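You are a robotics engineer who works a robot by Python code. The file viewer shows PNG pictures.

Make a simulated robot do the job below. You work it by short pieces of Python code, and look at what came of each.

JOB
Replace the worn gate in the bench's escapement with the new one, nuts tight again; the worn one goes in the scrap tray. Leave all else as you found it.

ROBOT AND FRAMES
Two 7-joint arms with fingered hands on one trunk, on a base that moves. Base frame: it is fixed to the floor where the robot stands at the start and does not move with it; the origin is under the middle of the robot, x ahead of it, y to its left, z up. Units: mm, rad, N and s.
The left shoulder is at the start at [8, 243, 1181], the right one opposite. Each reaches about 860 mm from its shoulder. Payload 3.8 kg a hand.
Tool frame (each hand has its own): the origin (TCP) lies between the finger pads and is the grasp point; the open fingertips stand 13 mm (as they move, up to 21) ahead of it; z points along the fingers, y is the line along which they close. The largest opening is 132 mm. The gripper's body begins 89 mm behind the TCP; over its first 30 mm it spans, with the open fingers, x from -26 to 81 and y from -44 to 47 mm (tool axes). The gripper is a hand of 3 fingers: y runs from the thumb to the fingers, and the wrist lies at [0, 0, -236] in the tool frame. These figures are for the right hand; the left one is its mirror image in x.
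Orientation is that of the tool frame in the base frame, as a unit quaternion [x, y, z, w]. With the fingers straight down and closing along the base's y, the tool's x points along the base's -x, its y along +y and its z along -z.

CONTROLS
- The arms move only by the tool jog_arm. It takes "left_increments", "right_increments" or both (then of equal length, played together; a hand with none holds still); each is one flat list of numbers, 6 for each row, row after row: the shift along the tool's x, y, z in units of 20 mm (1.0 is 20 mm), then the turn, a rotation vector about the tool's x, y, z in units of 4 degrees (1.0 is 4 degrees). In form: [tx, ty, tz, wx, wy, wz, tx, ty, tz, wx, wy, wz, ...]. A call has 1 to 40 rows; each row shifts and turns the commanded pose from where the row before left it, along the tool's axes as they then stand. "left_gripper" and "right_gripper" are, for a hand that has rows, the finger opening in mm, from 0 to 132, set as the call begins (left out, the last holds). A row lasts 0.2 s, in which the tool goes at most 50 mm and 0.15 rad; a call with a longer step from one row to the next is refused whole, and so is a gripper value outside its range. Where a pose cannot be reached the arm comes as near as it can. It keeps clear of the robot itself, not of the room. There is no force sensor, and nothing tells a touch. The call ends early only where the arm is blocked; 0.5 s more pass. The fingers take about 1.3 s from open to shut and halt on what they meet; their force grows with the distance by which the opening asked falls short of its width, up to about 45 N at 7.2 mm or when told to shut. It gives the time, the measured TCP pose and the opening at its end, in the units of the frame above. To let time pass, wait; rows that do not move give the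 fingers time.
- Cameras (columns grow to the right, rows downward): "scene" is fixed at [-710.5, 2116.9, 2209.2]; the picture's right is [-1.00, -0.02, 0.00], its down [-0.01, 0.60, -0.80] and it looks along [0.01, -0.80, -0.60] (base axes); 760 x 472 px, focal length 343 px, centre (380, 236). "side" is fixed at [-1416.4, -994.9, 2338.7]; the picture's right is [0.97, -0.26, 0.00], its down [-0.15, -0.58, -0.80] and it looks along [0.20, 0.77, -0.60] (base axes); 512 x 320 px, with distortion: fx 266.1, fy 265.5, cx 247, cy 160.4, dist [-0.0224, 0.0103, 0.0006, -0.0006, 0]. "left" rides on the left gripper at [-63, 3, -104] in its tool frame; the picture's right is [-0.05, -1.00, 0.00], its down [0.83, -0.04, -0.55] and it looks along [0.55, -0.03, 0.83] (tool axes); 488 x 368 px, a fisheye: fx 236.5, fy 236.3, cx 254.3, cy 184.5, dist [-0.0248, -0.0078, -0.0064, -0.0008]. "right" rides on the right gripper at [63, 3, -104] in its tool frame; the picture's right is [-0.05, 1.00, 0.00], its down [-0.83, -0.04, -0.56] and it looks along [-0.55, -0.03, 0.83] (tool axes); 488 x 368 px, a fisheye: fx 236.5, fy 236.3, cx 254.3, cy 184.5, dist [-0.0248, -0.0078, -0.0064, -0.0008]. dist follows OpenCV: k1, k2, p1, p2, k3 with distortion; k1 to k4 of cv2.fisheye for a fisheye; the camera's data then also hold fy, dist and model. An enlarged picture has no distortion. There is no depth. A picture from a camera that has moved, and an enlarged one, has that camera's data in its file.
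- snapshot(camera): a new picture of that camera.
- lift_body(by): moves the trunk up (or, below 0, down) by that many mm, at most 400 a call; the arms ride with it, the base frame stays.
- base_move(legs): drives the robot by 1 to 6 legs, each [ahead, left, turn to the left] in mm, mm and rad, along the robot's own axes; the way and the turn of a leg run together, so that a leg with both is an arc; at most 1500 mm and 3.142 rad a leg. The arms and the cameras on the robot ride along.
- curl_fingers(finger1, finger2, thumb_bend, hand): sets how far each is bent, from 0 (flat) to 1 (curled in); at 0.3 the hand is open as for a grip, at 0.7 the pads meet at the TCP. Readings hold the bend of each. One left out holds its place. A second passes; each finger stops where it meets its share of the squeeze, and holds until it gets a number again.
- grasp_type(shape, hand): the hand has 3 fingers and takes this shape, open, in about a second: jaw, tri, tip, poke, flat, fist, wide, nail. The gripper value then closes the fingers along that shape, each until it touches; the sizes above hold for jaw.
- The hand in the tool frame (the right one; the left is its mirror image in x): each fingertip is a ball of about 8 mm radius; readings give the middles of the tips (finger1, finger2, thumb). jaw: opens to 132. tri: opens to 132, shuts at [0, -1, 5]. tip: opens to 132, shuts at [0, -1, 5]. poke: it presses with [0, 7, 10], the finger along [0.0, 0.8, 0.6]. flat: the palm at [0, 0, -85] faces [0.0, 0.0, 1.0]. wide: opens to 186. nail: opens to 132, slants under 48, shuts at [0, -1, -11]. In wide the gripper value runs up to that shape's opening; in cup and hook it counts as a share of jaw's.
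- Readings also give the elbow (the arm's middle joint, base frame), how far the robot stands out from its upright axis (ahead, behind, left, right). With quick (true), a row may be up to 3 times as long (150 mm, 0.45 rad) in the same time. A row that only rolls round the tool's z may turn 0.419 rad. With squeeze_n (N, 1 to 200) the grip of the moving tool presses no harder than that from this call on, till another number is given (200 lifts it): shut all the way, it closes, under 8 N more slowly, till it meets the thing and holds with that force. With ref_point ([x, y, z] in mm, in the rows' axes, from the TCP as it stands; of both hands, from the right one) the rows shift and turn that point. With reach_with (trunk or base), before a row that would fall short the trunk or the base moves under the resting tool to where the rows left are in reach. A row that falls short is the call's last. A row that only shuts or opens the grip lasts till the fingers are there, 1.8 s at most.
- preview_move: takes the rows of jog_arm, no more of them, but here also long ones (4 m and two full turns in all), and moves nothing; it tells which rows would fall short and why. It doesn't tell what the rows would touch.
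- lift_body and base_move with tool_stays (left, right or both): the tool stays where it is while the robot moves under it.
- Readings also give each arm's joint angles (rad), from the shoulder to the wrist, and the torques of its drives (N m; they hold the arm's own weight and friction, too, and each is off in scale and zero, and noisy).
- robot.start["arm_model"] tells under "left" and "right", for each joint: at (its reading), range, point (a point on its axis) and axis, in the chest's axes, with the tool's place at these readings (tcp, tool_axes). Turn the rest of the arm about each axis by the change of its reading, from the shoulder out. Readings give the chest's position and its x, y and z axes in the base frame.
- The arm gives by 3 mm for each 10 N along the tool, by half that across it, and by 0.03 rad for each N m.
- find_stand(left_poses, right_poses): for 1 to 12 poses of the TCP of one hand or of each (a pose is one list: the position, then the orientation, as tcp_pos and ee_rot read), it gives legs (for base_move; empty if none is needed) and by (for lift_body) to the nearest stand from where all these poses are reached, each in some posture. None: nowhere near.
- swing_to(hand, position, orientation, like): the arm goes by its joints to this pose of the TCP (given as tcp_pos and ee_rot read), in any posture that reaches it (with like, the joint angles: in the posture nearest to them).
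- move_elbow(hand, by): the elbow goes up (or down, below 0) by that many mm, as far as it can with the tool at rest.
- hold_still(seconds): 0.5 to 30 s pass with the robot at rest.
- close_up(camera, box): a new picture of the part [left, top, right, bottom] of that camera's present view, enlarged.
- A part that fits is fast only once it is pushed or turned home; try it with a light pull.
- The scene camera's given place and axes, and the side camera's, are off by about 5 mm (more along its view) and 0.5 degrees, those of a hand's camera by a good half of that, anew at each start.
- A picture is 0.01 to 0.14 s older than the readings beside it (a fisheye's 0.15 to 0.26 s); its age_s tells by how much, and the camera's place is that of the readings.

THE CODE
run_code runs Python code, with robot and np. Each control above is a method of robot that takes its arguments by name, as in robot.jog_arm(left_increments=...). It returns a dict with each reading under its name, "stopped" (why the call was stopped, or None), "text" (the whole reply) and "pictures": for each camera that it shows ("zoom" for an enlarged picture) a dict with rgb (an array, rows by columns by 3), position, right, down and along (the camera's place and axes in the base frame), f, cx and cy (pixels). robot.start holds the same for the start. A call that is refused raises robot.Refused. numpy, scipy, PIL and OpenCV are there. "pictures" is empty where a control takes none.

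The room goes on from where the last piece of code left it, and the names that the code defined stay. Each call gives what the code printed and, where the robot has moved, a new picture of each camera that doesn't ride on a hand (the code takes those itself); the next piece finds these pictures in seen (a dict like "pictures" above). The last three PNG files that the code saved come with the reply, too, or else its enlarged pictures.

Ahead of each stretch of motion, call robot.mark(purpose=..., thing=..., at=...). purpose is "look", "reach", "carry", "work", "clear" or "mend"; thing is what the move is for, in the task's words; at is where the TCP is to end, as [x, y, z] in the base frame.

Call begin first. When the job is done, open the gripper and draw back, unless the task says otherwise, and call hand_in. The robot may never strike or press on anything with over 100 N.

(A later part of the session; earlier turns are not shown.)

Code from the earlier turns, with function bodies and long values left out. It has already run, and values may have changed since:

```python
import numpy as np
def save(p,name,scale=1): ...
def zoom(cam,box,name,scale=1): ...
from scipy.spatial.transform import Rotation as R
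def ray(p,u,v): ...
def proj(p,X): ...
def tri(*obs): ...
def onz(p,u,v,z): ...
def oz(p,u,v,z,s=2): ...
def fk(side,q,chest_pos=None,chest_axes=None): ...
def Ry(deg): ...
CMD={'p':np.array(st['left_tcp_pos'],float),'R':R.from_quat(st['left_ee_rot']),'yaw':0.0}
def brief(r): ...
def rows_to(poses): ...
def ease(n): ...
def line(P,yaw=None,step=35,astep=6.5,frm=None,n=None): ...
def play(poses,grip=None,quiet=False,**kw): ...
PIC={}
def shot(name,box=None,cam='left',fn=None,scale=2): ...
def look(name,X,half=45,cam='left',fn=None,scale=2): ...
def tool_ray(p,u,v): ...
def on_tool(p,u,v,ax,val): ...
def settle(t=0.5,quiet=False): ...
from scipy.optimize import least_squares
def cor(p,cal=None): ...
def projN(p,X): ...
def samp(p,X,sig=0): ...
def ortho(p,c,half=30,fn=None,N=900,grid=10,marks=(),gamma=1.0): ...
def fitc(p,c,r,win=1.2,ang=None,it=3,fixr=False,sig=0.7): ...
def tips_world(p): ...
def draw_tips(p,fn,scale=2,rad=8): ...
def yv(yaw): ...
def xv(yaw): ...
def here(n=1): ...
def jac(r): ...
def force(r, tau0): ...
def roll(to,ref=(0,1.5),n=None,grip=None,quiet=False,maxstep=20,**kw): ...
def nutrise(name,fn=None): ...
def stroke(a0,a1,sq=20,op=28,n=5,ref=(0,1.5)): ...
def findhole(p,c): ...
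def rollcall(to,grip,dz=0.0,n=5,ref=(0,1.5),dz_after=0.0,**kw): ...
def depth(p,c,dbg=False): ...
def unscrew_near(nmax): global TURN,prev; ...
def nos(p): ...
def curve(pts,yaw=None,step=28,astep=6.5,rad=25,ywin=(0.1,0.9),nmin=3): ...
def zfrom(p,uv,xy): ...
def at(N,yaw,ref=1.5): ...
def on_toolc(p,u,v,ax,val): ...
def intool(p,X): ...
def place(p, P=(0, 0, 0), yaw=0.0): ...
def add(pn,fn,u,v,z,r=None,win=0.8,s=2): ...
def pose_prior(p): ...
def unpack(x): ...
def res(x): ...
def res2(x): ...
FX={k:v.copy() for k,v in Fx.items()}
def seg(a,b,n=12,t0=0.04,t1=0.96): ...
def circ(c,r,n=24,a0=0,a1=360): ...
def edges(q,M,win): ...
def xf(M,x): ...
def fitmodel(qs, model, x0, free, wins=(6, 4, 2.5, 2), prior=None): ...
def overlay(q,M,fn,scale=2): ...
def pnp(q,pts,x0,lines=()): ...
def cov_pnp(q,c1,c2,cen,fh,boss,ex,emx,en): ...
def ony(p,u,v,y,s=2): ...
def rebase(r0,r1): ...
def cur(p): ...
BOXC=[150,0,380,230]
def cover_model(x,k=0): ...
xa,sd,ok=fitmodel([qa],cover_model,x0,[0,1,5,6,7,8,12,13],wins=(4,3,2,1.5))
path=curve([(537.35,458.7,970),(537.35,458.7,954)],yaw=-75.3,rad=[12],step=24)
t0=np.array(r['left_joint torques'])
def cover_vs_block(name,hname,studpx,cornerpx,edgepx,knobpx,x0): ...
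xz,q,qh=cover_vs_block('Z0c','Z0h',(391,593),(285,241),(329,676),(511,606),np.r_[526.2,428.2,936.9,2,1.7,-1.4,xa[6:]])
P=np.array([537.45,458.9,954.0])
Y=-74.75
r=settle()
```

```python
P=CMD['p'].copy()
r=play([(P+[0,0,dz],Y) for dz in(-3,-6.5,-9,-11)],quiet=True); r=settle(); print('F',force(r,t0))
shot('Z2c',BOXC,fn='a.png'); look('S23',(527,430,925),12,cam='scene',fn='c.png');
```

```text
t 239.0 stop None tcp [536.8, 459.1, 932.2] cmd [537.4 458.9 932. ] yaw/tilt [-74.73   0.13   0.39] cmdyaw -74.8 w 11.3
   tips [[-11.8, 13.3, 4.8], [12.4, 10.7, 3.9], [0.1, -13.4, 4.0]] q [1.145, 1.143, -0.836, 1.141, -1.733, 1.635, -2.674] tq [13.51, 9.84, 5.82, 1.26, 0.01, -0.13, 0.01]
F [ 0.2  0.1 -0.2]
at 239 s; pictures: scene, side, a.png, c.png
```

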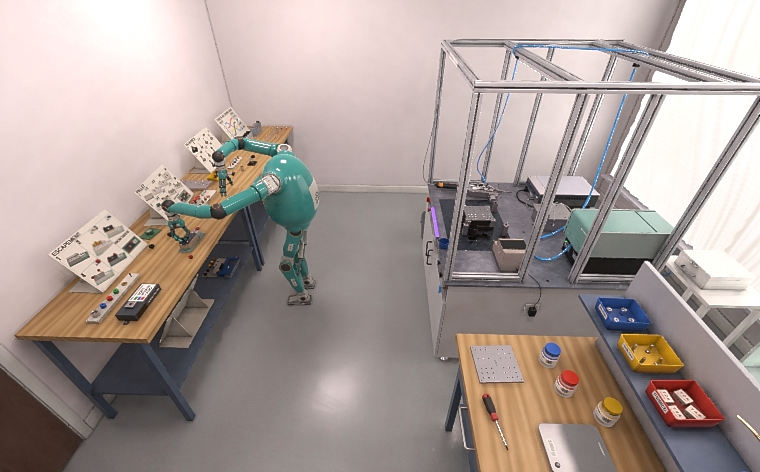

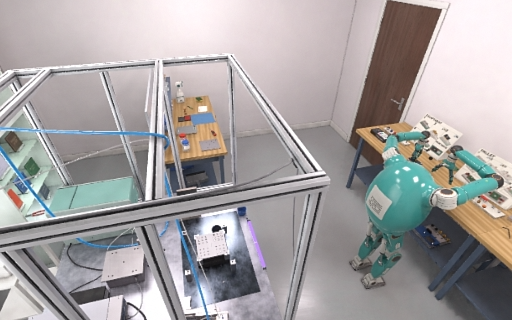

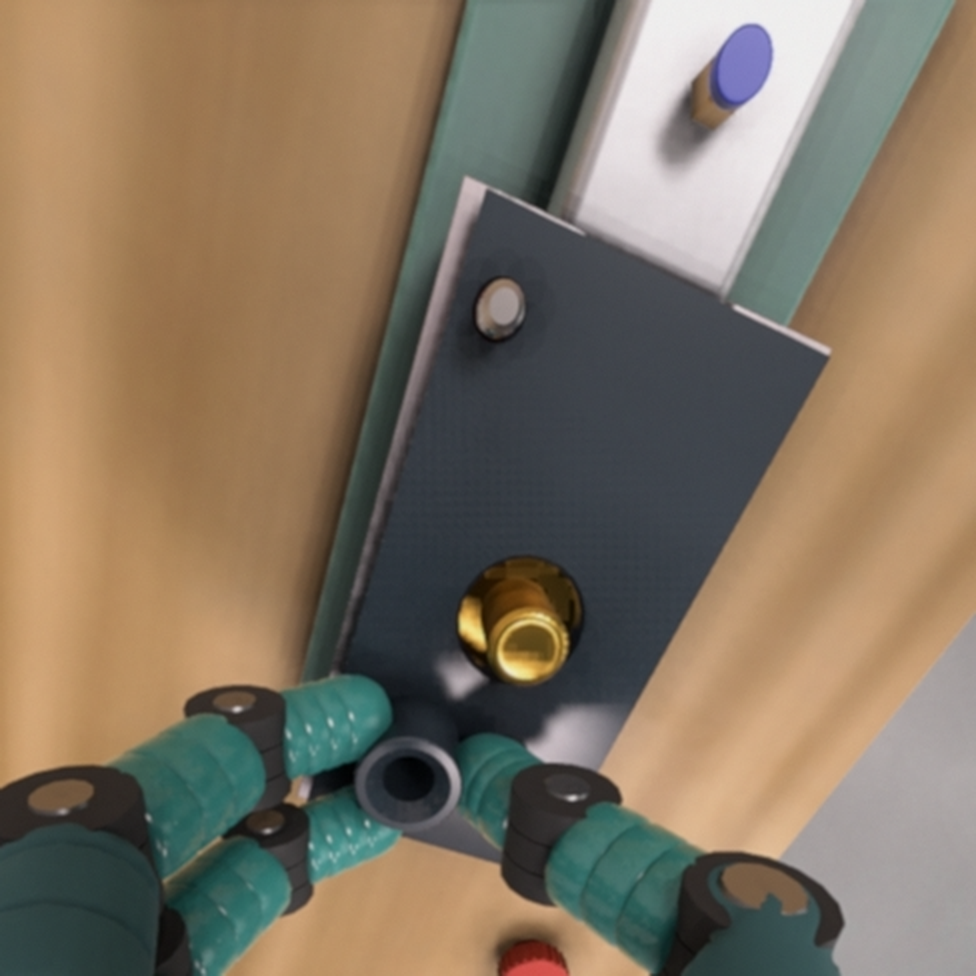

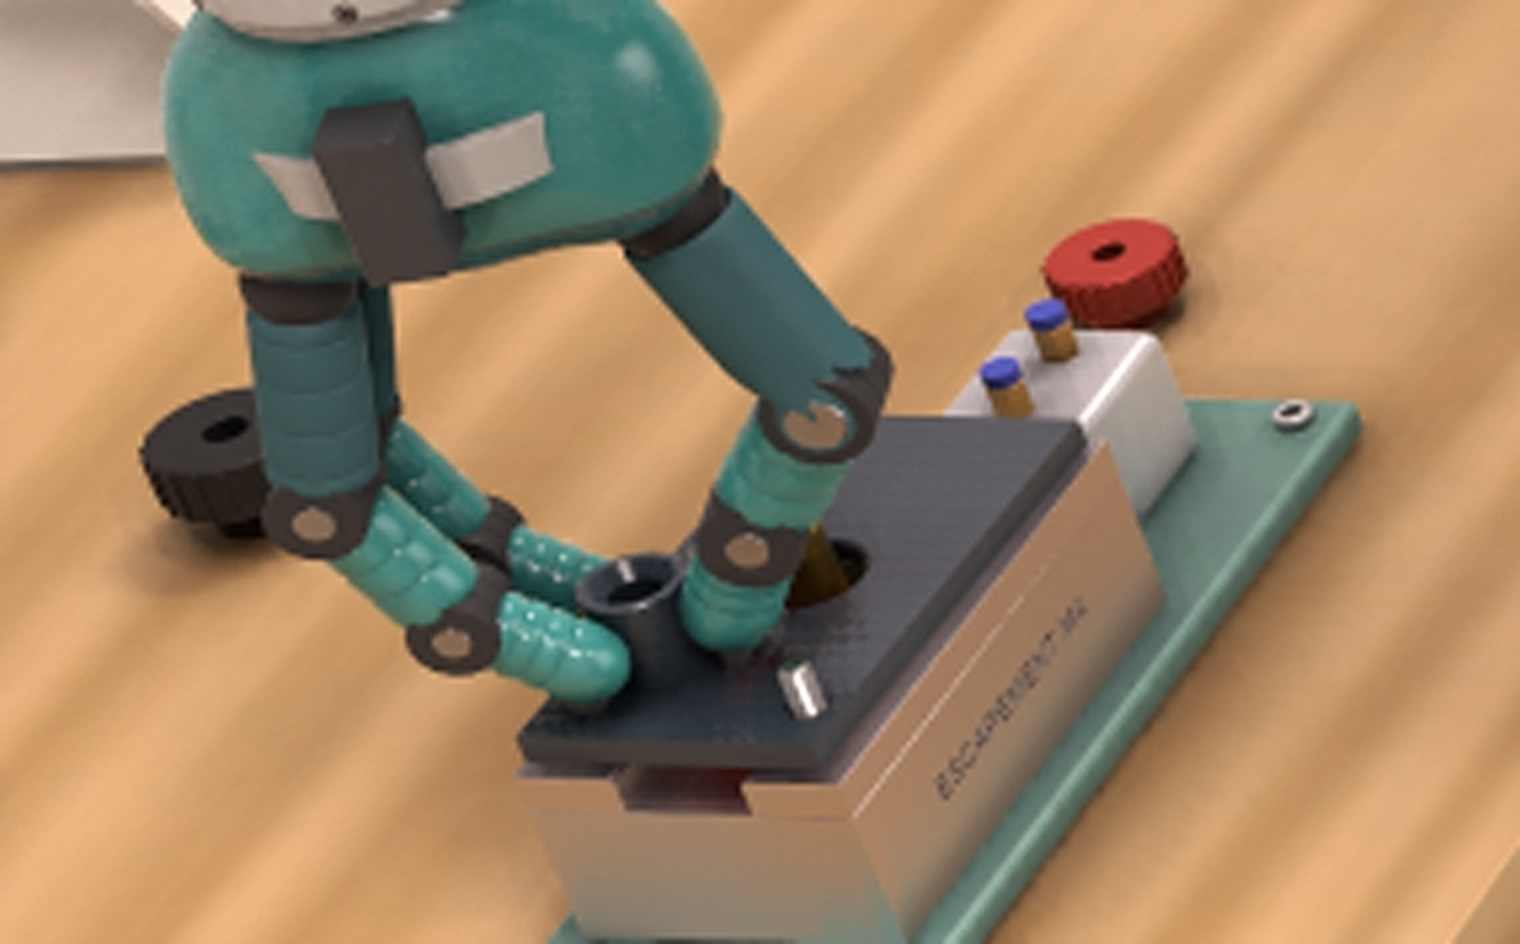

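```python
r=play(line(CMD['p']+[0,0,-1.8],n=1)); print('F',force(r,t0))
robot.mark(purpose='clear',thing='cover',at=[537,459,965])
r=play(here(),grip=29,quiet=True); r=settle()
shot('Z3c',BOXC,fn='a.png'); look('S24',(527,430,925),12,cam='scene',fn='c.png');
```

```text
t 239.5 stop None tcp [537.7, 459.3, 929.9] cmd [537.4 458.9 930.2] yaw/tilt [-74.73   0.13   0.39] cmdyaw -74.8 w 11.1
   tips [[-11.8, 13.3, 4.8], [12.4, 11.0, 5.2], [0.1, -13.4, 4.0]] q [1.143, 1.141, -0.836, 1.141, -1.733, 1.634, -2.676] tq [13.0, 9.03, 5.69, 1.09, -0.01, -0.24, -0.04]
F [ 0.7  0.  -1.4]
t 241.2 stop None tcp [537.7, 459.2, 929.7] cmd [537.4 458.9 930.2] yaw/tilt [-74.89   0.11   0.23] cmdyaw -74.8 w 29.3
   tips [[-11.7, 22.4, 5.1], [12.1, 22.9, 5.1], [0.6, -22.6, 4.7]] q [1.143, 1.141, -0.836, 1.14, -1.733, 1.632, -2.676] tq [13.13, 9.67, 5.76, 1.25, 0.0, -0.08, 0.02]
at 241 s; pictures: scene, side, a.png, c.png
```

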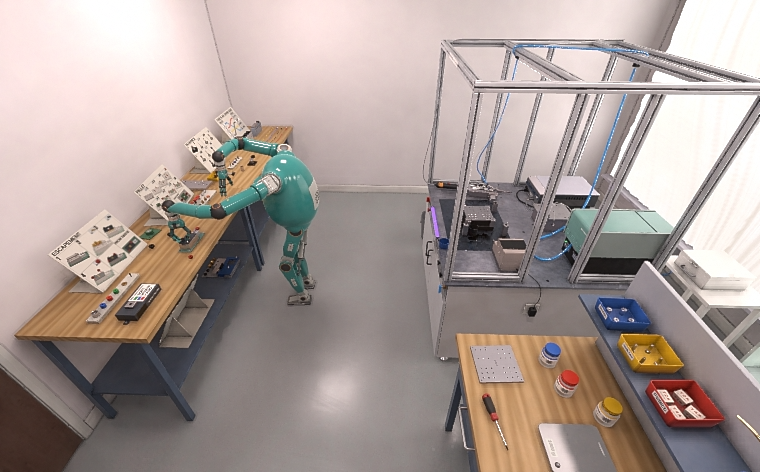

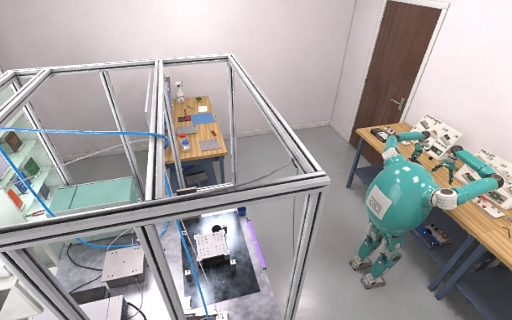

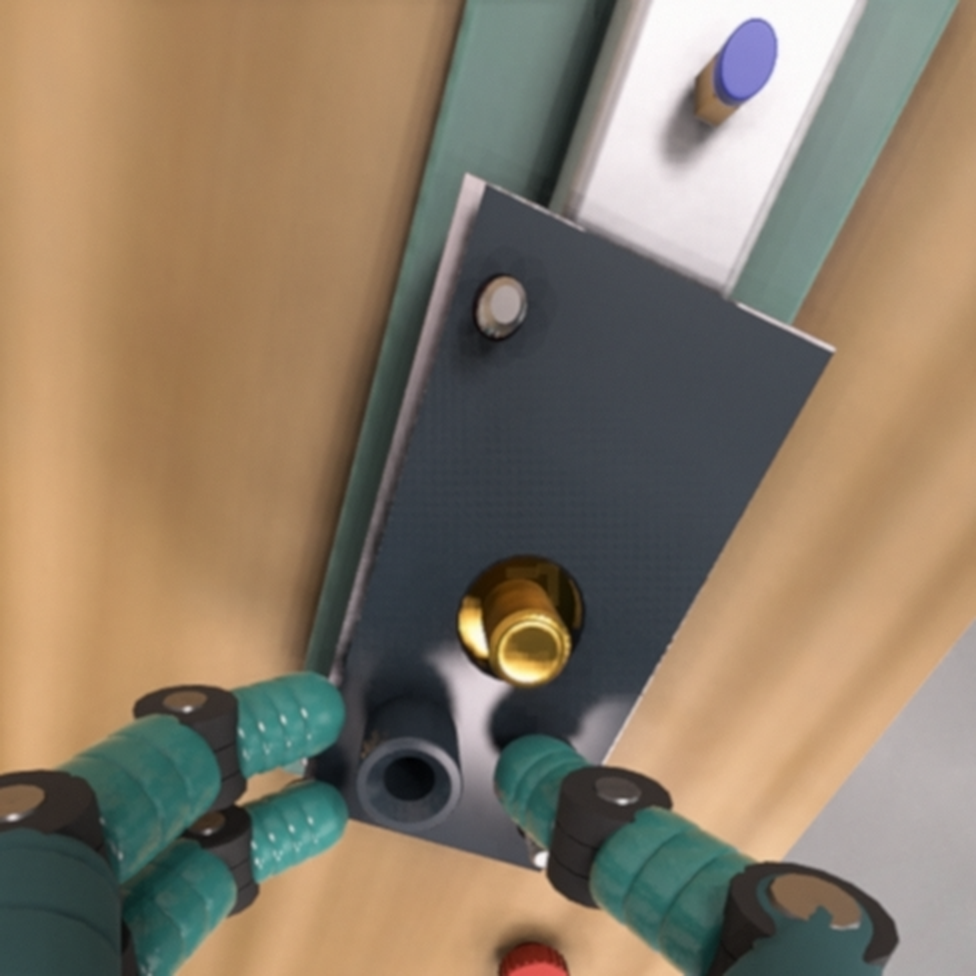

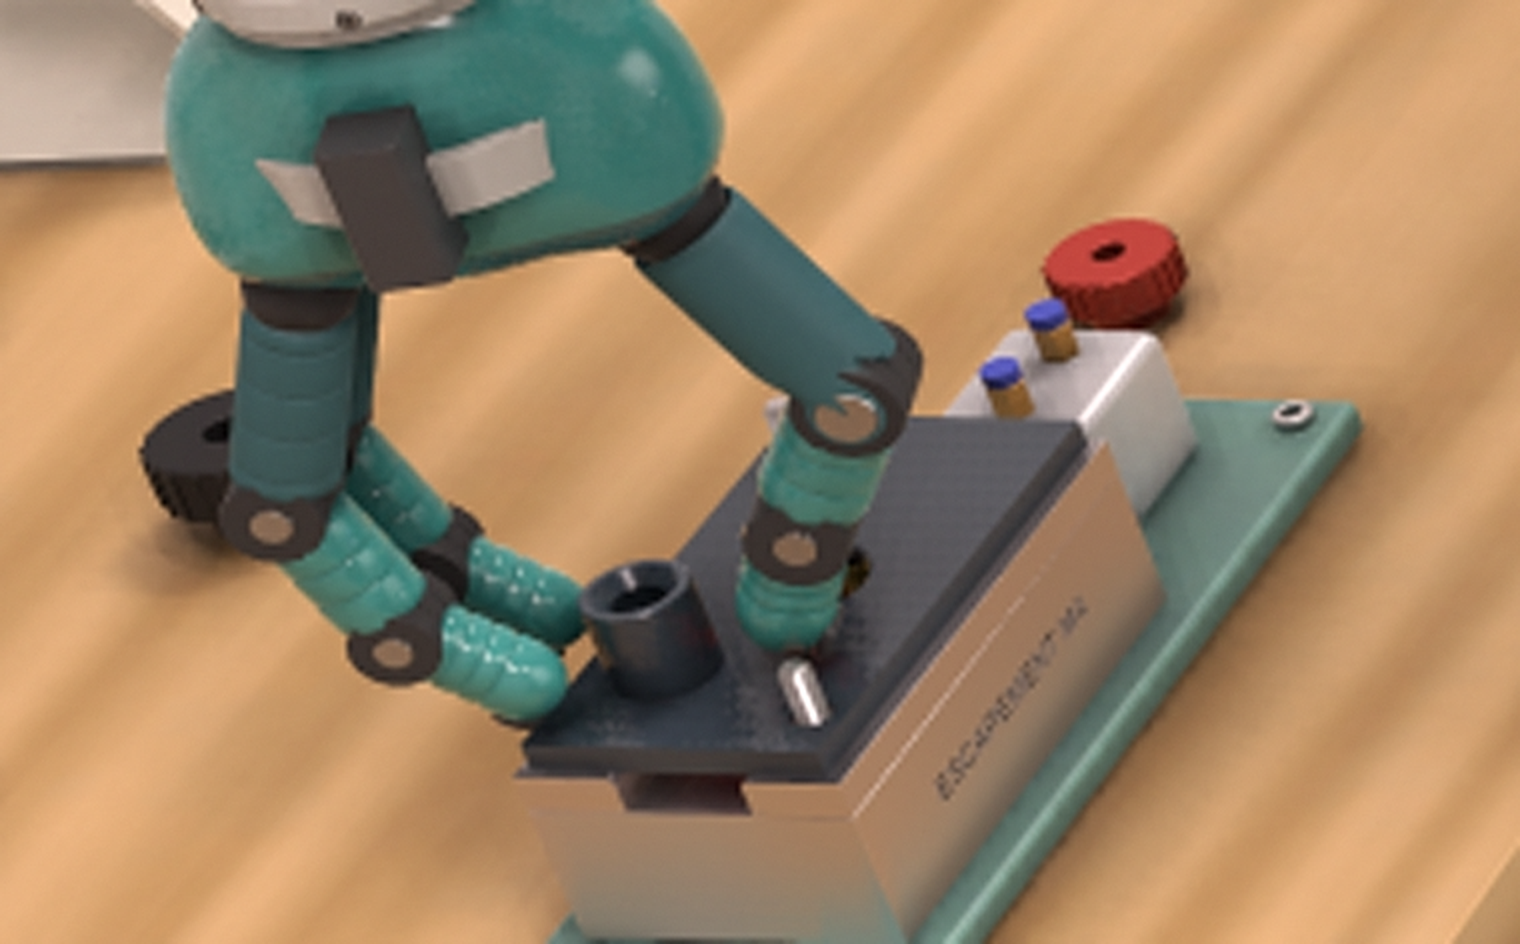

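```python
robot.mark(purpose='reach',thing='near nut on the bench',at=[462,557,876])
NB=np.array([461.6,558.2,876.3]); PN=at(NB,35,1.8)[0]
path=curve([(537.4,458.9,966),(PN[0],PN[1],958),(PN[0],PN[1],895)],yaw=35,rad=[18,35],ywin=(0.18,0.95),astep=7)
print(len(path),robot.preview_move(left_increments=rows_to(path))['text'])
r=play(path,quiet=True); r=settle()
p=look('a0',NB,55,fn='a.png'); h=findhole(cur(p),(NB[0],NB[1],875.5)); print(h)
```

```text
21 every row is in reach
left fingertips at the last pose, as now bent (base frame): [[458.0, 583.0, 890.0], [439.0, 569.0, 890.0], [475.0, 539.0, 891.0]]
t 246.2 stop None tcp [463.8, 557.5, 895.0] cmd [462.6 556.7 895. ] yaw/tilt [34.66 -0.01  0.36] cmdyaw 35.0 w 29.3
   tips [[-11.7, 22.4, 5.1], [12.1, 22.9, 5.1], [0.6, -22.6, 4.7]] q [0.846, 1.353, -0.712, 1.237, -1.663, 1.511, -0.923] tq [10.12, 12.78, 6.03, 0.95, -0.01, -0.08, 0.0]
(array([462.07, 556.7 , 875.5 ]), 3.53, 1.0)
at 246 s; pictures: scene, side, a.png
```

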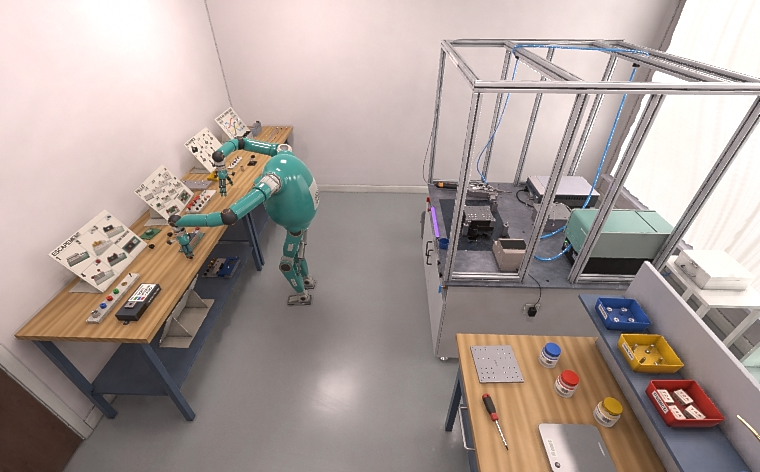

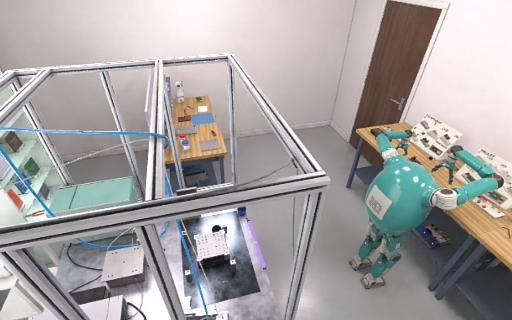

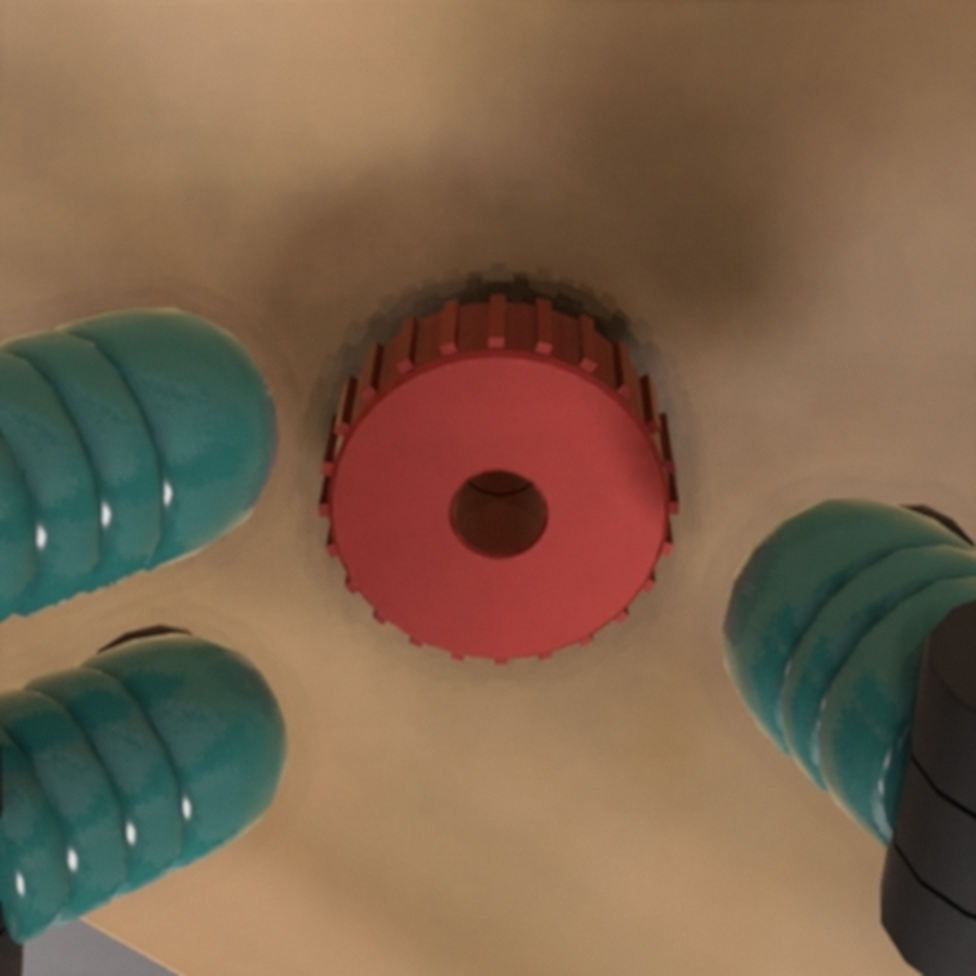

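```python
NB=np.array([462.4,556.7,876.3])
r=play(line(at(NB,35,1.7)[0],n=3),quiet=True)
robot.mark(purpose='carry',thing='near nut onto its stud',at=[506,469.5,935])
r=play(here(),grip=0,squeeze_n=15)
N1=np.array([505.3,470.8,944.0]); P1=at(N1,35,1.7)[0]
path=curve([(CMD['p'][0],CMD['p'][1],955),(P1[0],P1[1],962),(P1[0],P1[1],944)],rad=[30,15],step=22)
r=play(path,quiet=True); r=settle(); t0=np.array(r['left_joint torques'])
BOXN=[190,112,310,232]
p=shot('a1',BOXN,fn='a.png'); print(findhole(place(p),(0,1.7,0))); shot('a1w',[150,40,390,280],fn='b.png'); look('S25',(505,472,930),10,cam='scene',fn='c.png');
```

```text
t 248.4 stop None tcp [463.4, 555.9, 876.6] cmd [463.4 555.3 876.3] yaw/tilt [34.66 -0.01  0.36] cmdyaw 35.0 w 18.0
   tips [[-12.4, 17.6, 4.8], [12.0, 17.3, 5.3], [0.3, -15.8, 4.1]] q [0.827, 1.33, -0.723, 1.227, -1.677, 1.478, -0.923] tq [9.91, 12.78, 5.9, 0.91, -0.02, -0.12, 0.02]
t 251.3 stop None tcp [506.1, 470.8, 943.1] cmd [506.3 469.4 944. ] yaw/tilt [34.66  0.46  0.34] cmdyaw 35.0 w 18.2
   tips [[-12.4, 17.6, 4.8], [12.0, 17.3, 5.3], [0.3, -15.8, 4.1]] q [1.052, 1.232, -0.75, 1.293, -1.712, 1.667, -0.721] tq [11.79, 10.83, 6.08, 1.23, 0.01, -0.06, -0.01]
(array([0.51, 2.74, 0.  ]), 3.55, 0.99)
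at 251 s; pictures: scene, side, a.png, b.png, c.png
```

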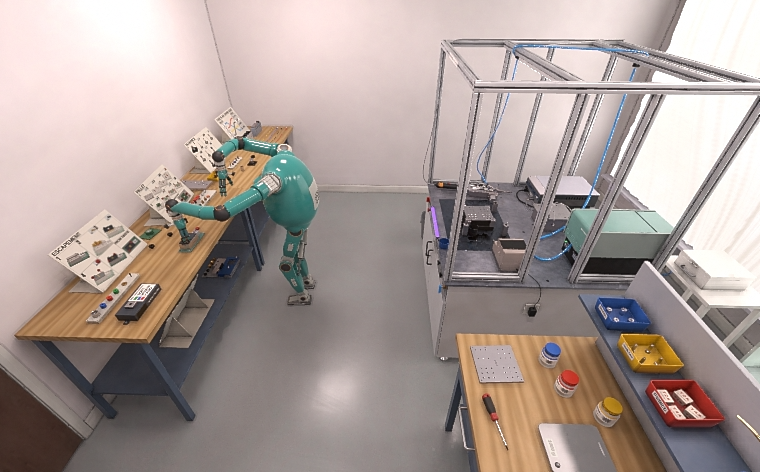

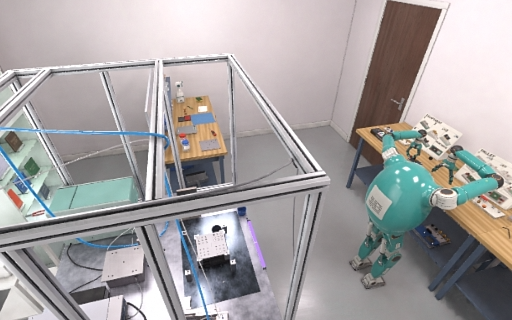

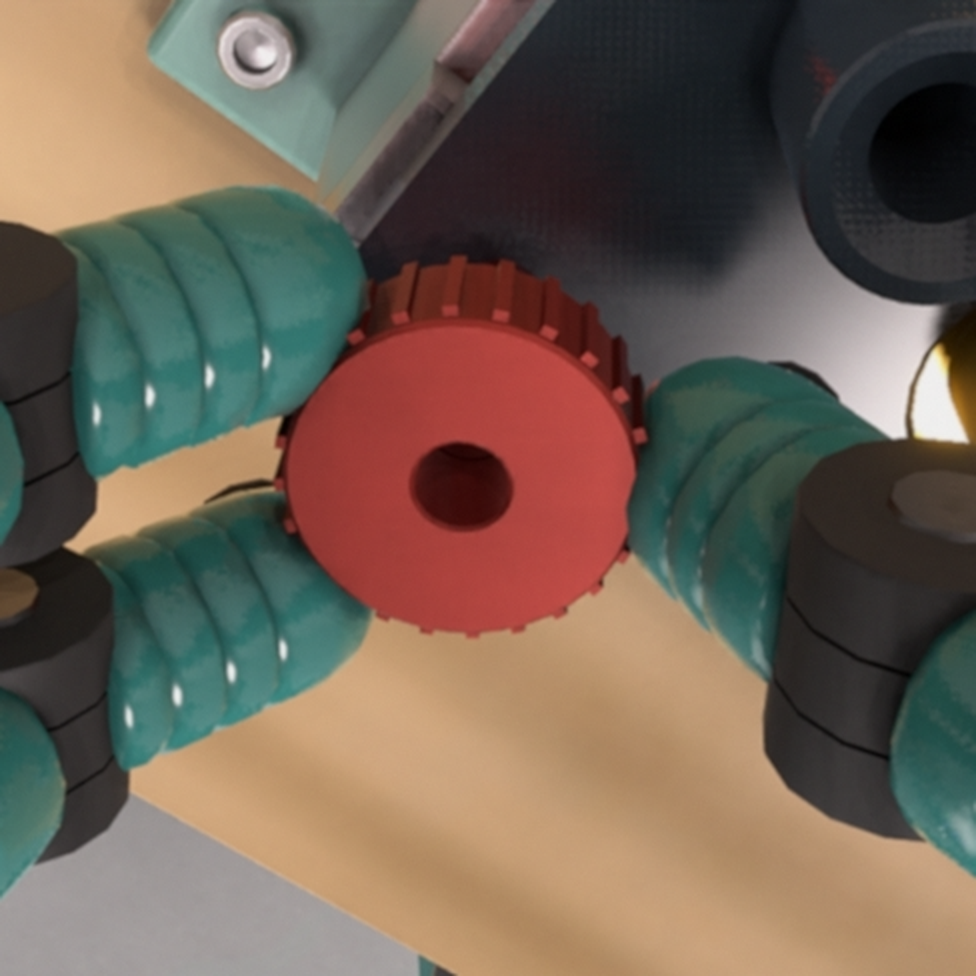

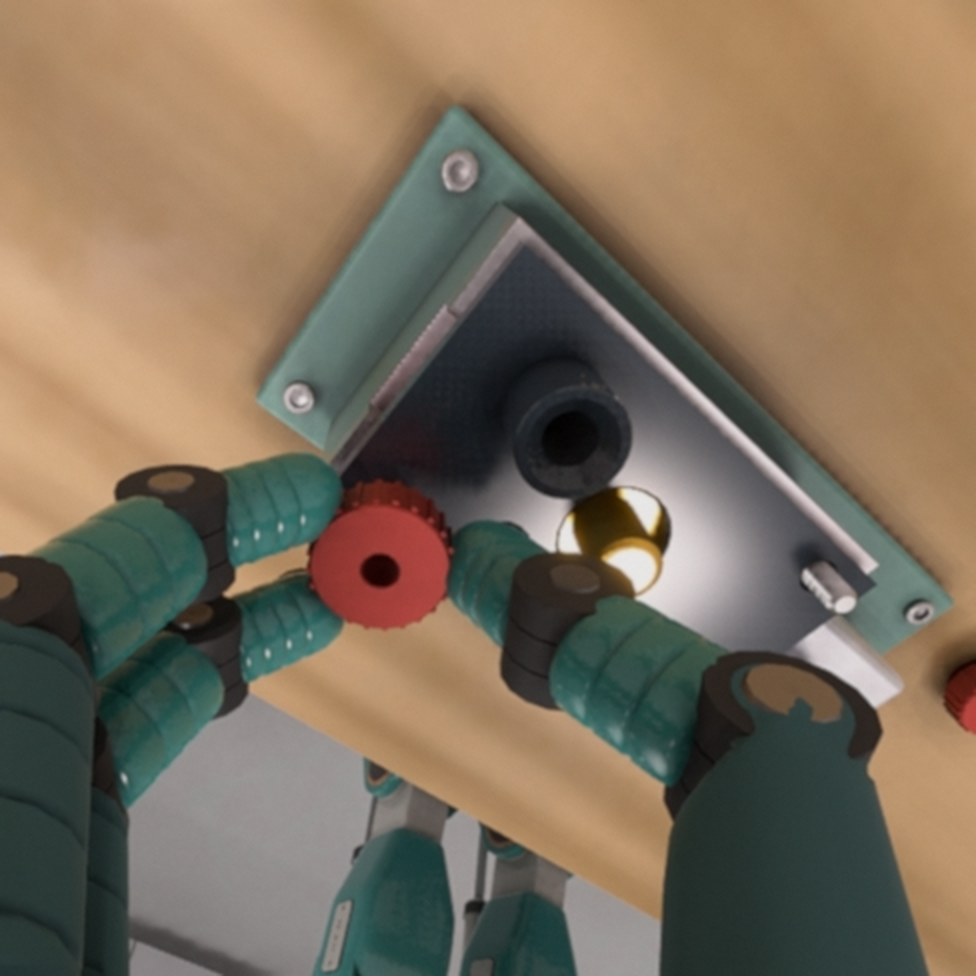

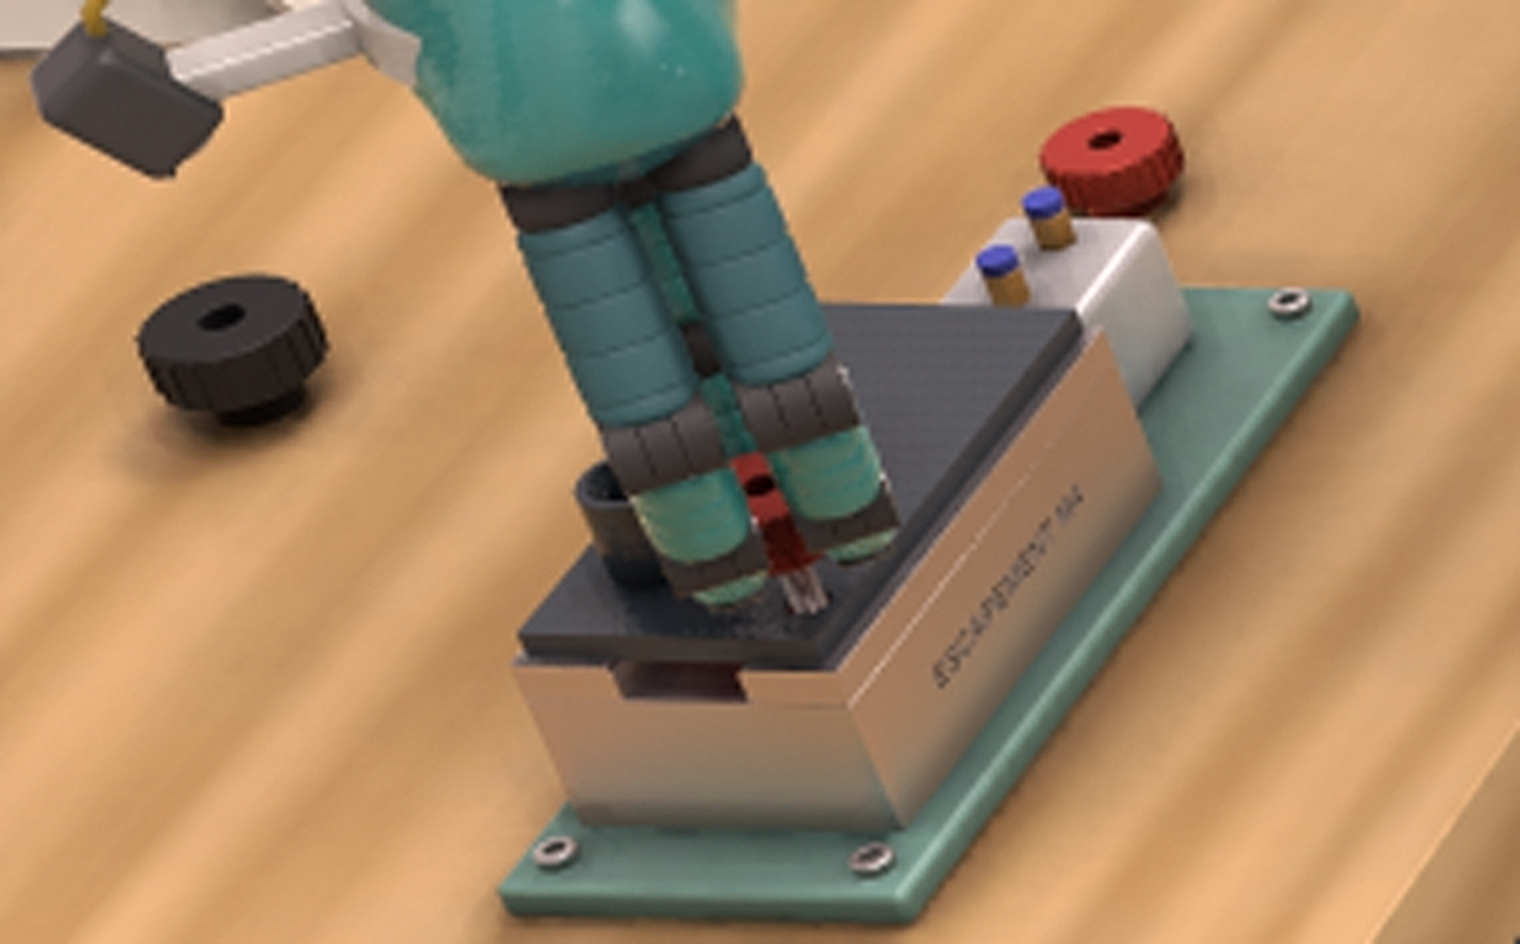

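```python
def locate(obs_,P0,yaw0):
    # obs_: (picture, u, v (2x), point); solves the hand's place in the escapement's reference frame
    def f(x):
        o=[(proj(cor(place(p,x[:3],x[3])),X)*2-(u,v))/(p['f']/300) for p,u,v,X in obs_]
        return np.concatenate(o+[[(x[2]-P0[2])/1.0,(x[3]-yaw0)/0.3]])
    s=least_squares(f,np.r_[P0,yaw0]); return s.x,s.fun.round(1)
w=PIC['a1w']; n=PIC['a1']
x,e=locate([(w,298,397,FX['s1']),(w,459,171,FX['s2']),(w,919,611,FX['s4']),(w,845,604,FX['stud2']),(n,256,50,FX['s1'])],(505.9,469.4,943.5),35); print(x,e)
print('nut top centre',findhole(place(n,x[:3],x[3]),(505.3,471,x[2]))[0],'stud',FX['near'])
x2,e=locate([(PIC['F0'],142,264,FX['s1']),(PIC['F0'],705,372,FX['boss'])],(505.9,469.4,930),35); print(x2,e,findhole(place(PIC['F0'],x2[:3],x2[3]),(505.3,471,930.2))[0])
def nut_model(x,k=0):
    ph=x[6]; M=[circ((0,0,0),3.5,20),circ((0,0,0),11.95,10,-50,12),circ((0,0,0),11.95,12,140,235)]
    return np.vstack(M)
def nutpose(p,c):
    q=cor(place(p)); h=findhole(place(p),c)[0]
    x,sd,ok=fitmodel([q],nut_model,[h[0],h[1],0,0,0,0,0],range(5),wins=(2.5,2,1.5)); return x[:5],sd[:5],ok
for nm in('E1','G2','H_1064','I0','J0','a1'): print(nm,nutpose(PIC[nm],(0,2,0)))
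ortho(place(PIC['I0']),(0,2,0),18,'a.png',grid=5); ortho(place(n),(0,2,0),18,'b.png',grid=5);
```

```text
[504.793 469.594 942.131  35.048] [-0.5  1.3  1.9 -0.3 -1.  -0.9  0.1 -0.6 -1.1  0.4 -1.4  0.2]
nut top centre [503.63 472.13 942.13] stud [505.485 470.772 929.999]
[506.005 469.084 930.228  35.056] [-0.2  0.2  0.1 -0.1  0.2  0.2] [504.96 470.51 930.2 ]
E1 (array([ 0.386,  1.893,  0.734, -1.021,  0.173]), array([0.242, 0.018, 0.416, 0.35 , 0.46 ]), 0.93)
G2 (array([ 1.132,  1.796,  1.101, -0.192,  0.051]), array([0.198, 0.015, 0.342, 0.318, 0.371]), 0.93)
H_1064 (array([ 1.06 ,  1.628,  1.735, -0.612, -1.047]), array([0.199, 0.015, 0.338, 0.241, 0.372]), 0.95)
I0 (array([ 0.937,  2.116,  1.212, -2.291, -0.875]), array([0.19 , 0.014, 0.326, 0.278, 0.343]), 1.0)
J0 (array([ 0.567,  2.142,  0.724, -2.033,  1.033]), array([0.314, 0.023, 0.535, 0.404, 0.615]), 0.95)
a1 (array([ 1.415,  2.757,  1.525, -2.268,  0.282]), array([0.221, 0.017, 0.382, 0.338, 0.435]), 1.0)
at 251 s; pictures: a.png, b.png
```

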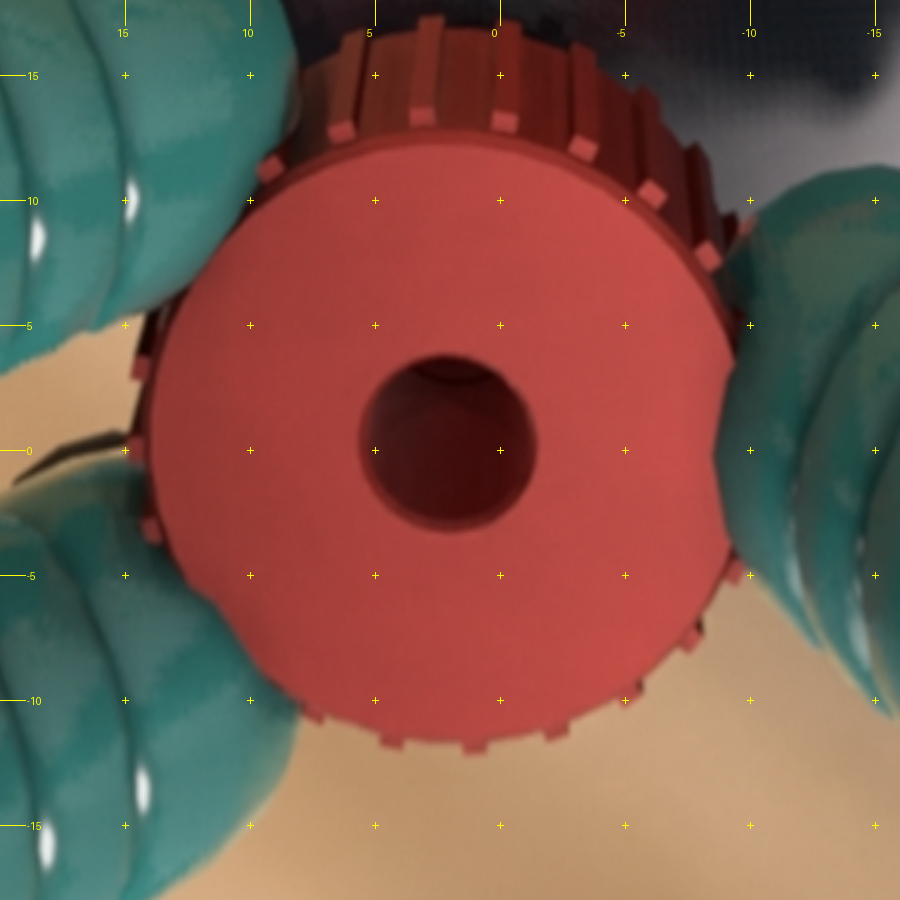

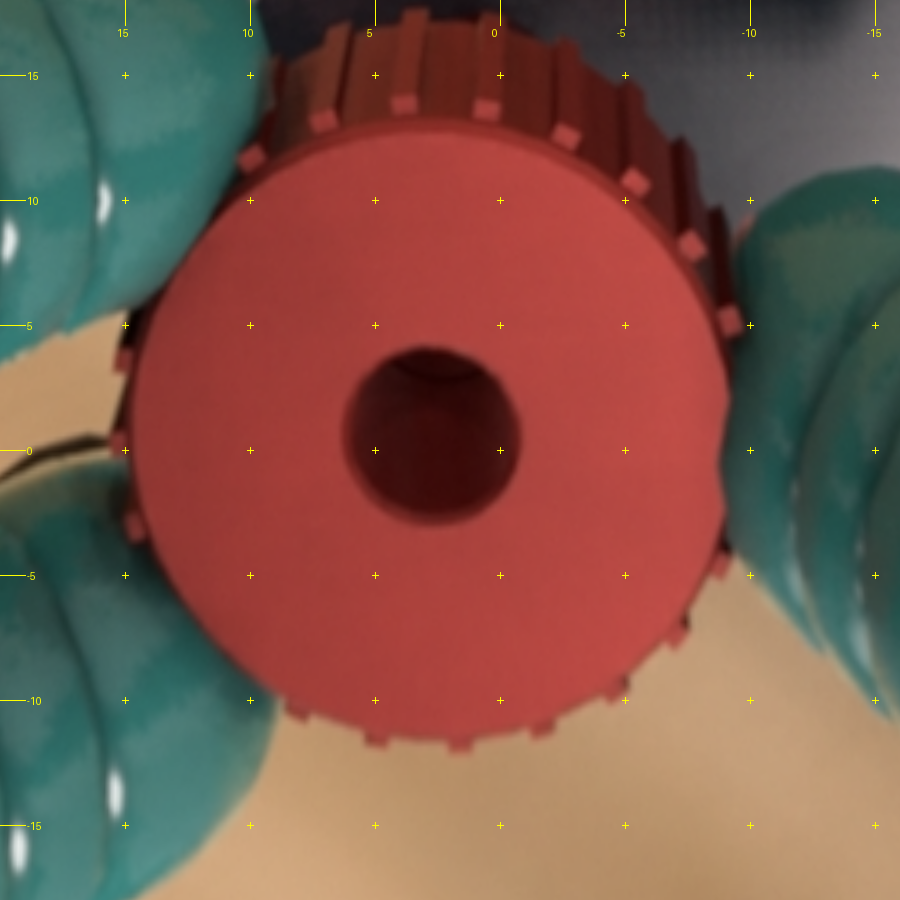

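```python
robot.mark(purpose="carry",thing="near nut onto its stud",at=[507.2,468.2,935])
r=play(line([507.1,468.3,938.5],n=3))
r=settle()
print(force(r,t0))
p=shot('b1',BOXN,fn='b1.png')
p=shot('b1w',fn='b1w.png')
```

```text
t 252.3 stop None tcp [505.9, 469.1, 937.4] cmd [507.1 468.3 938.5] yaw/tilt [34.8   0.39  0.48] cmdyaw 35.0 w 18.0
   tips [[-12.4, 17.6, 4.8], [12.0, 17.3, 5.3], [0.3, -15.8, 4.1]] q [1.045, 1.227, -0.752, 1.292, -1.717, 1.658, -0.721] tq [11.76, 10.47, 6.09, 1.17, -0.03, -0.13, -0.01]
t 252.8 stop None tcp [505.9, 469.2, 937.1] cmd [507.1 468.3 938.5] yaw/tilt [34.8   0.47  0.33] cmdyaw 35.0 w 18.0
   tips [[-12.1, 16.2, 5.5], [12.2, 17.0, 3.8], [0.0, -17.0, 3.8]] q [1.045, 1.227, -0.754, 1.29, -1.717, 1.658, -0.721] tq [11.96, 9.88, 6.12, 1.19, -0.02, -0.07, 0.02]
[ 0.1 -0.  -0.1]
at 253 s; pictures: scene, side, b1.png, b1w.png
```

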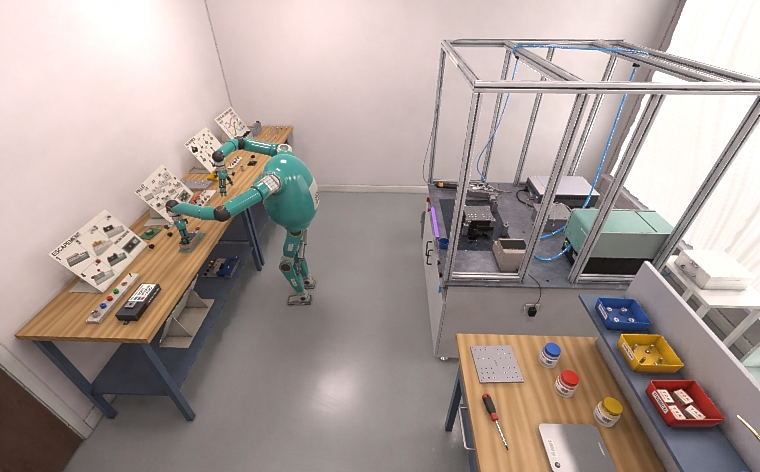

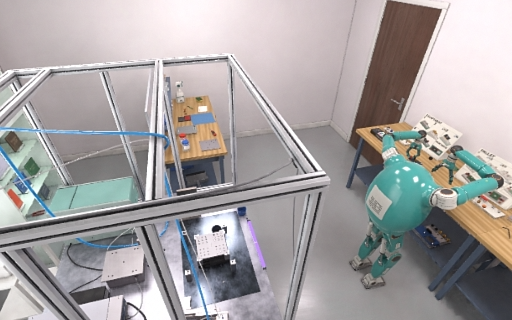

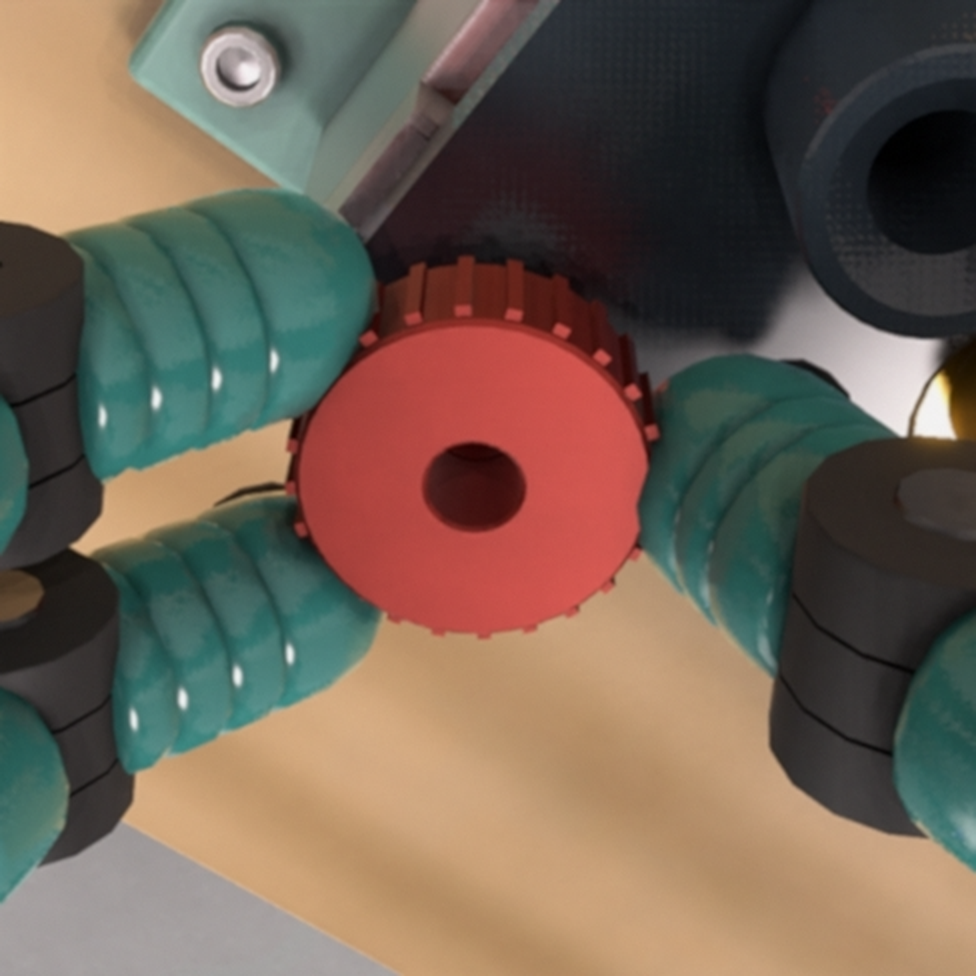

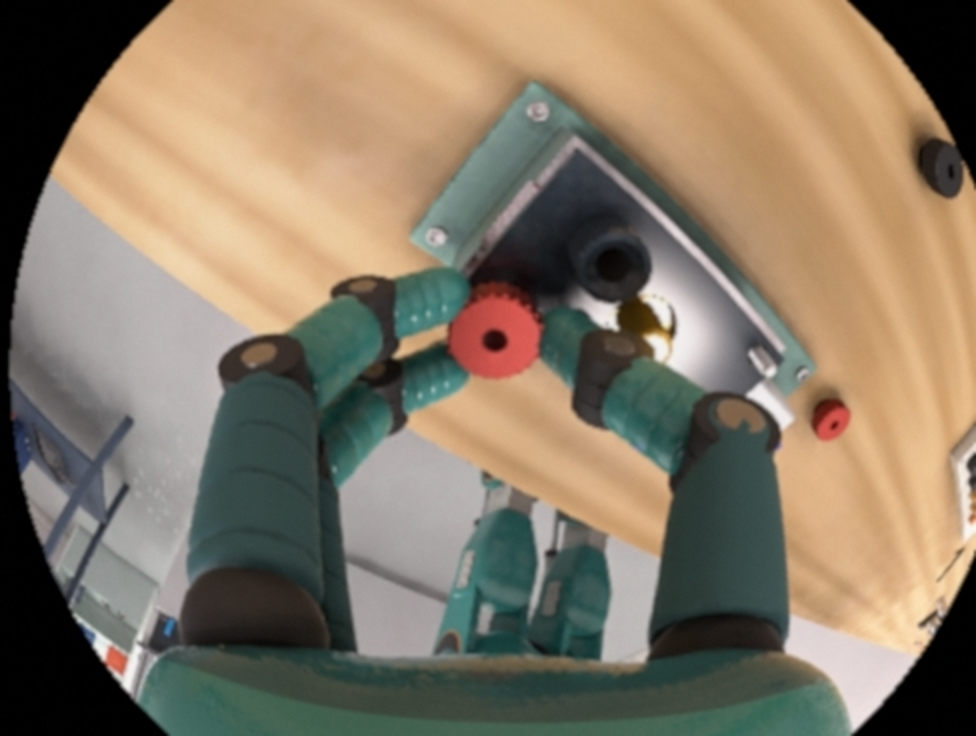

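```python
r=play(line([507.1,468.3,934.3],n=2))
r=settle()
print(force(r,t0))
p=shot('b2',BOXN,fn='b2.png')
print(cur(p) is not None)
```

```text
t 253.4 stop None tcp [506.7, 468.6, 933.3] cmd [507.1 468.3 934.3] yaw/tilt [34.8   0.47  0.33] cmdyaw 35.0 w 18.0
   tips [[-12.1, 16.2, 5.5], [12.2, 17.0, 3.8], [0.0, -17.0, 3.8]] q [1.04, 1.223, -0.756, 1.29, -1.719, 1.651, -0.721] tq [12.09, 10.37, 6.36, 1.43, 0.05, -0.15, 0.02]
t 253.9 stop None tcp [506.7, 468.6, 933.4] cmd [507.1 468.3 934.3] yaw/tilt [34.66  0.36  0.37] cmdyaw 35.0 w 17.9
   tips [[-12.1, 16.2, 5.5], [12.2, 17.0, 3.8], [0.0, -17.0, 3.8]] q [1.038, 1.225, -0.754, 1.29, -1.719, 1.649, -0.721] tq [12.0, 10.58, 6.08, 1.23, 0.0, -0.11, 0.01]
[ 0.2 -0.  -0. ]
True
at 254 s; pictures: scene, side, b2.png
```

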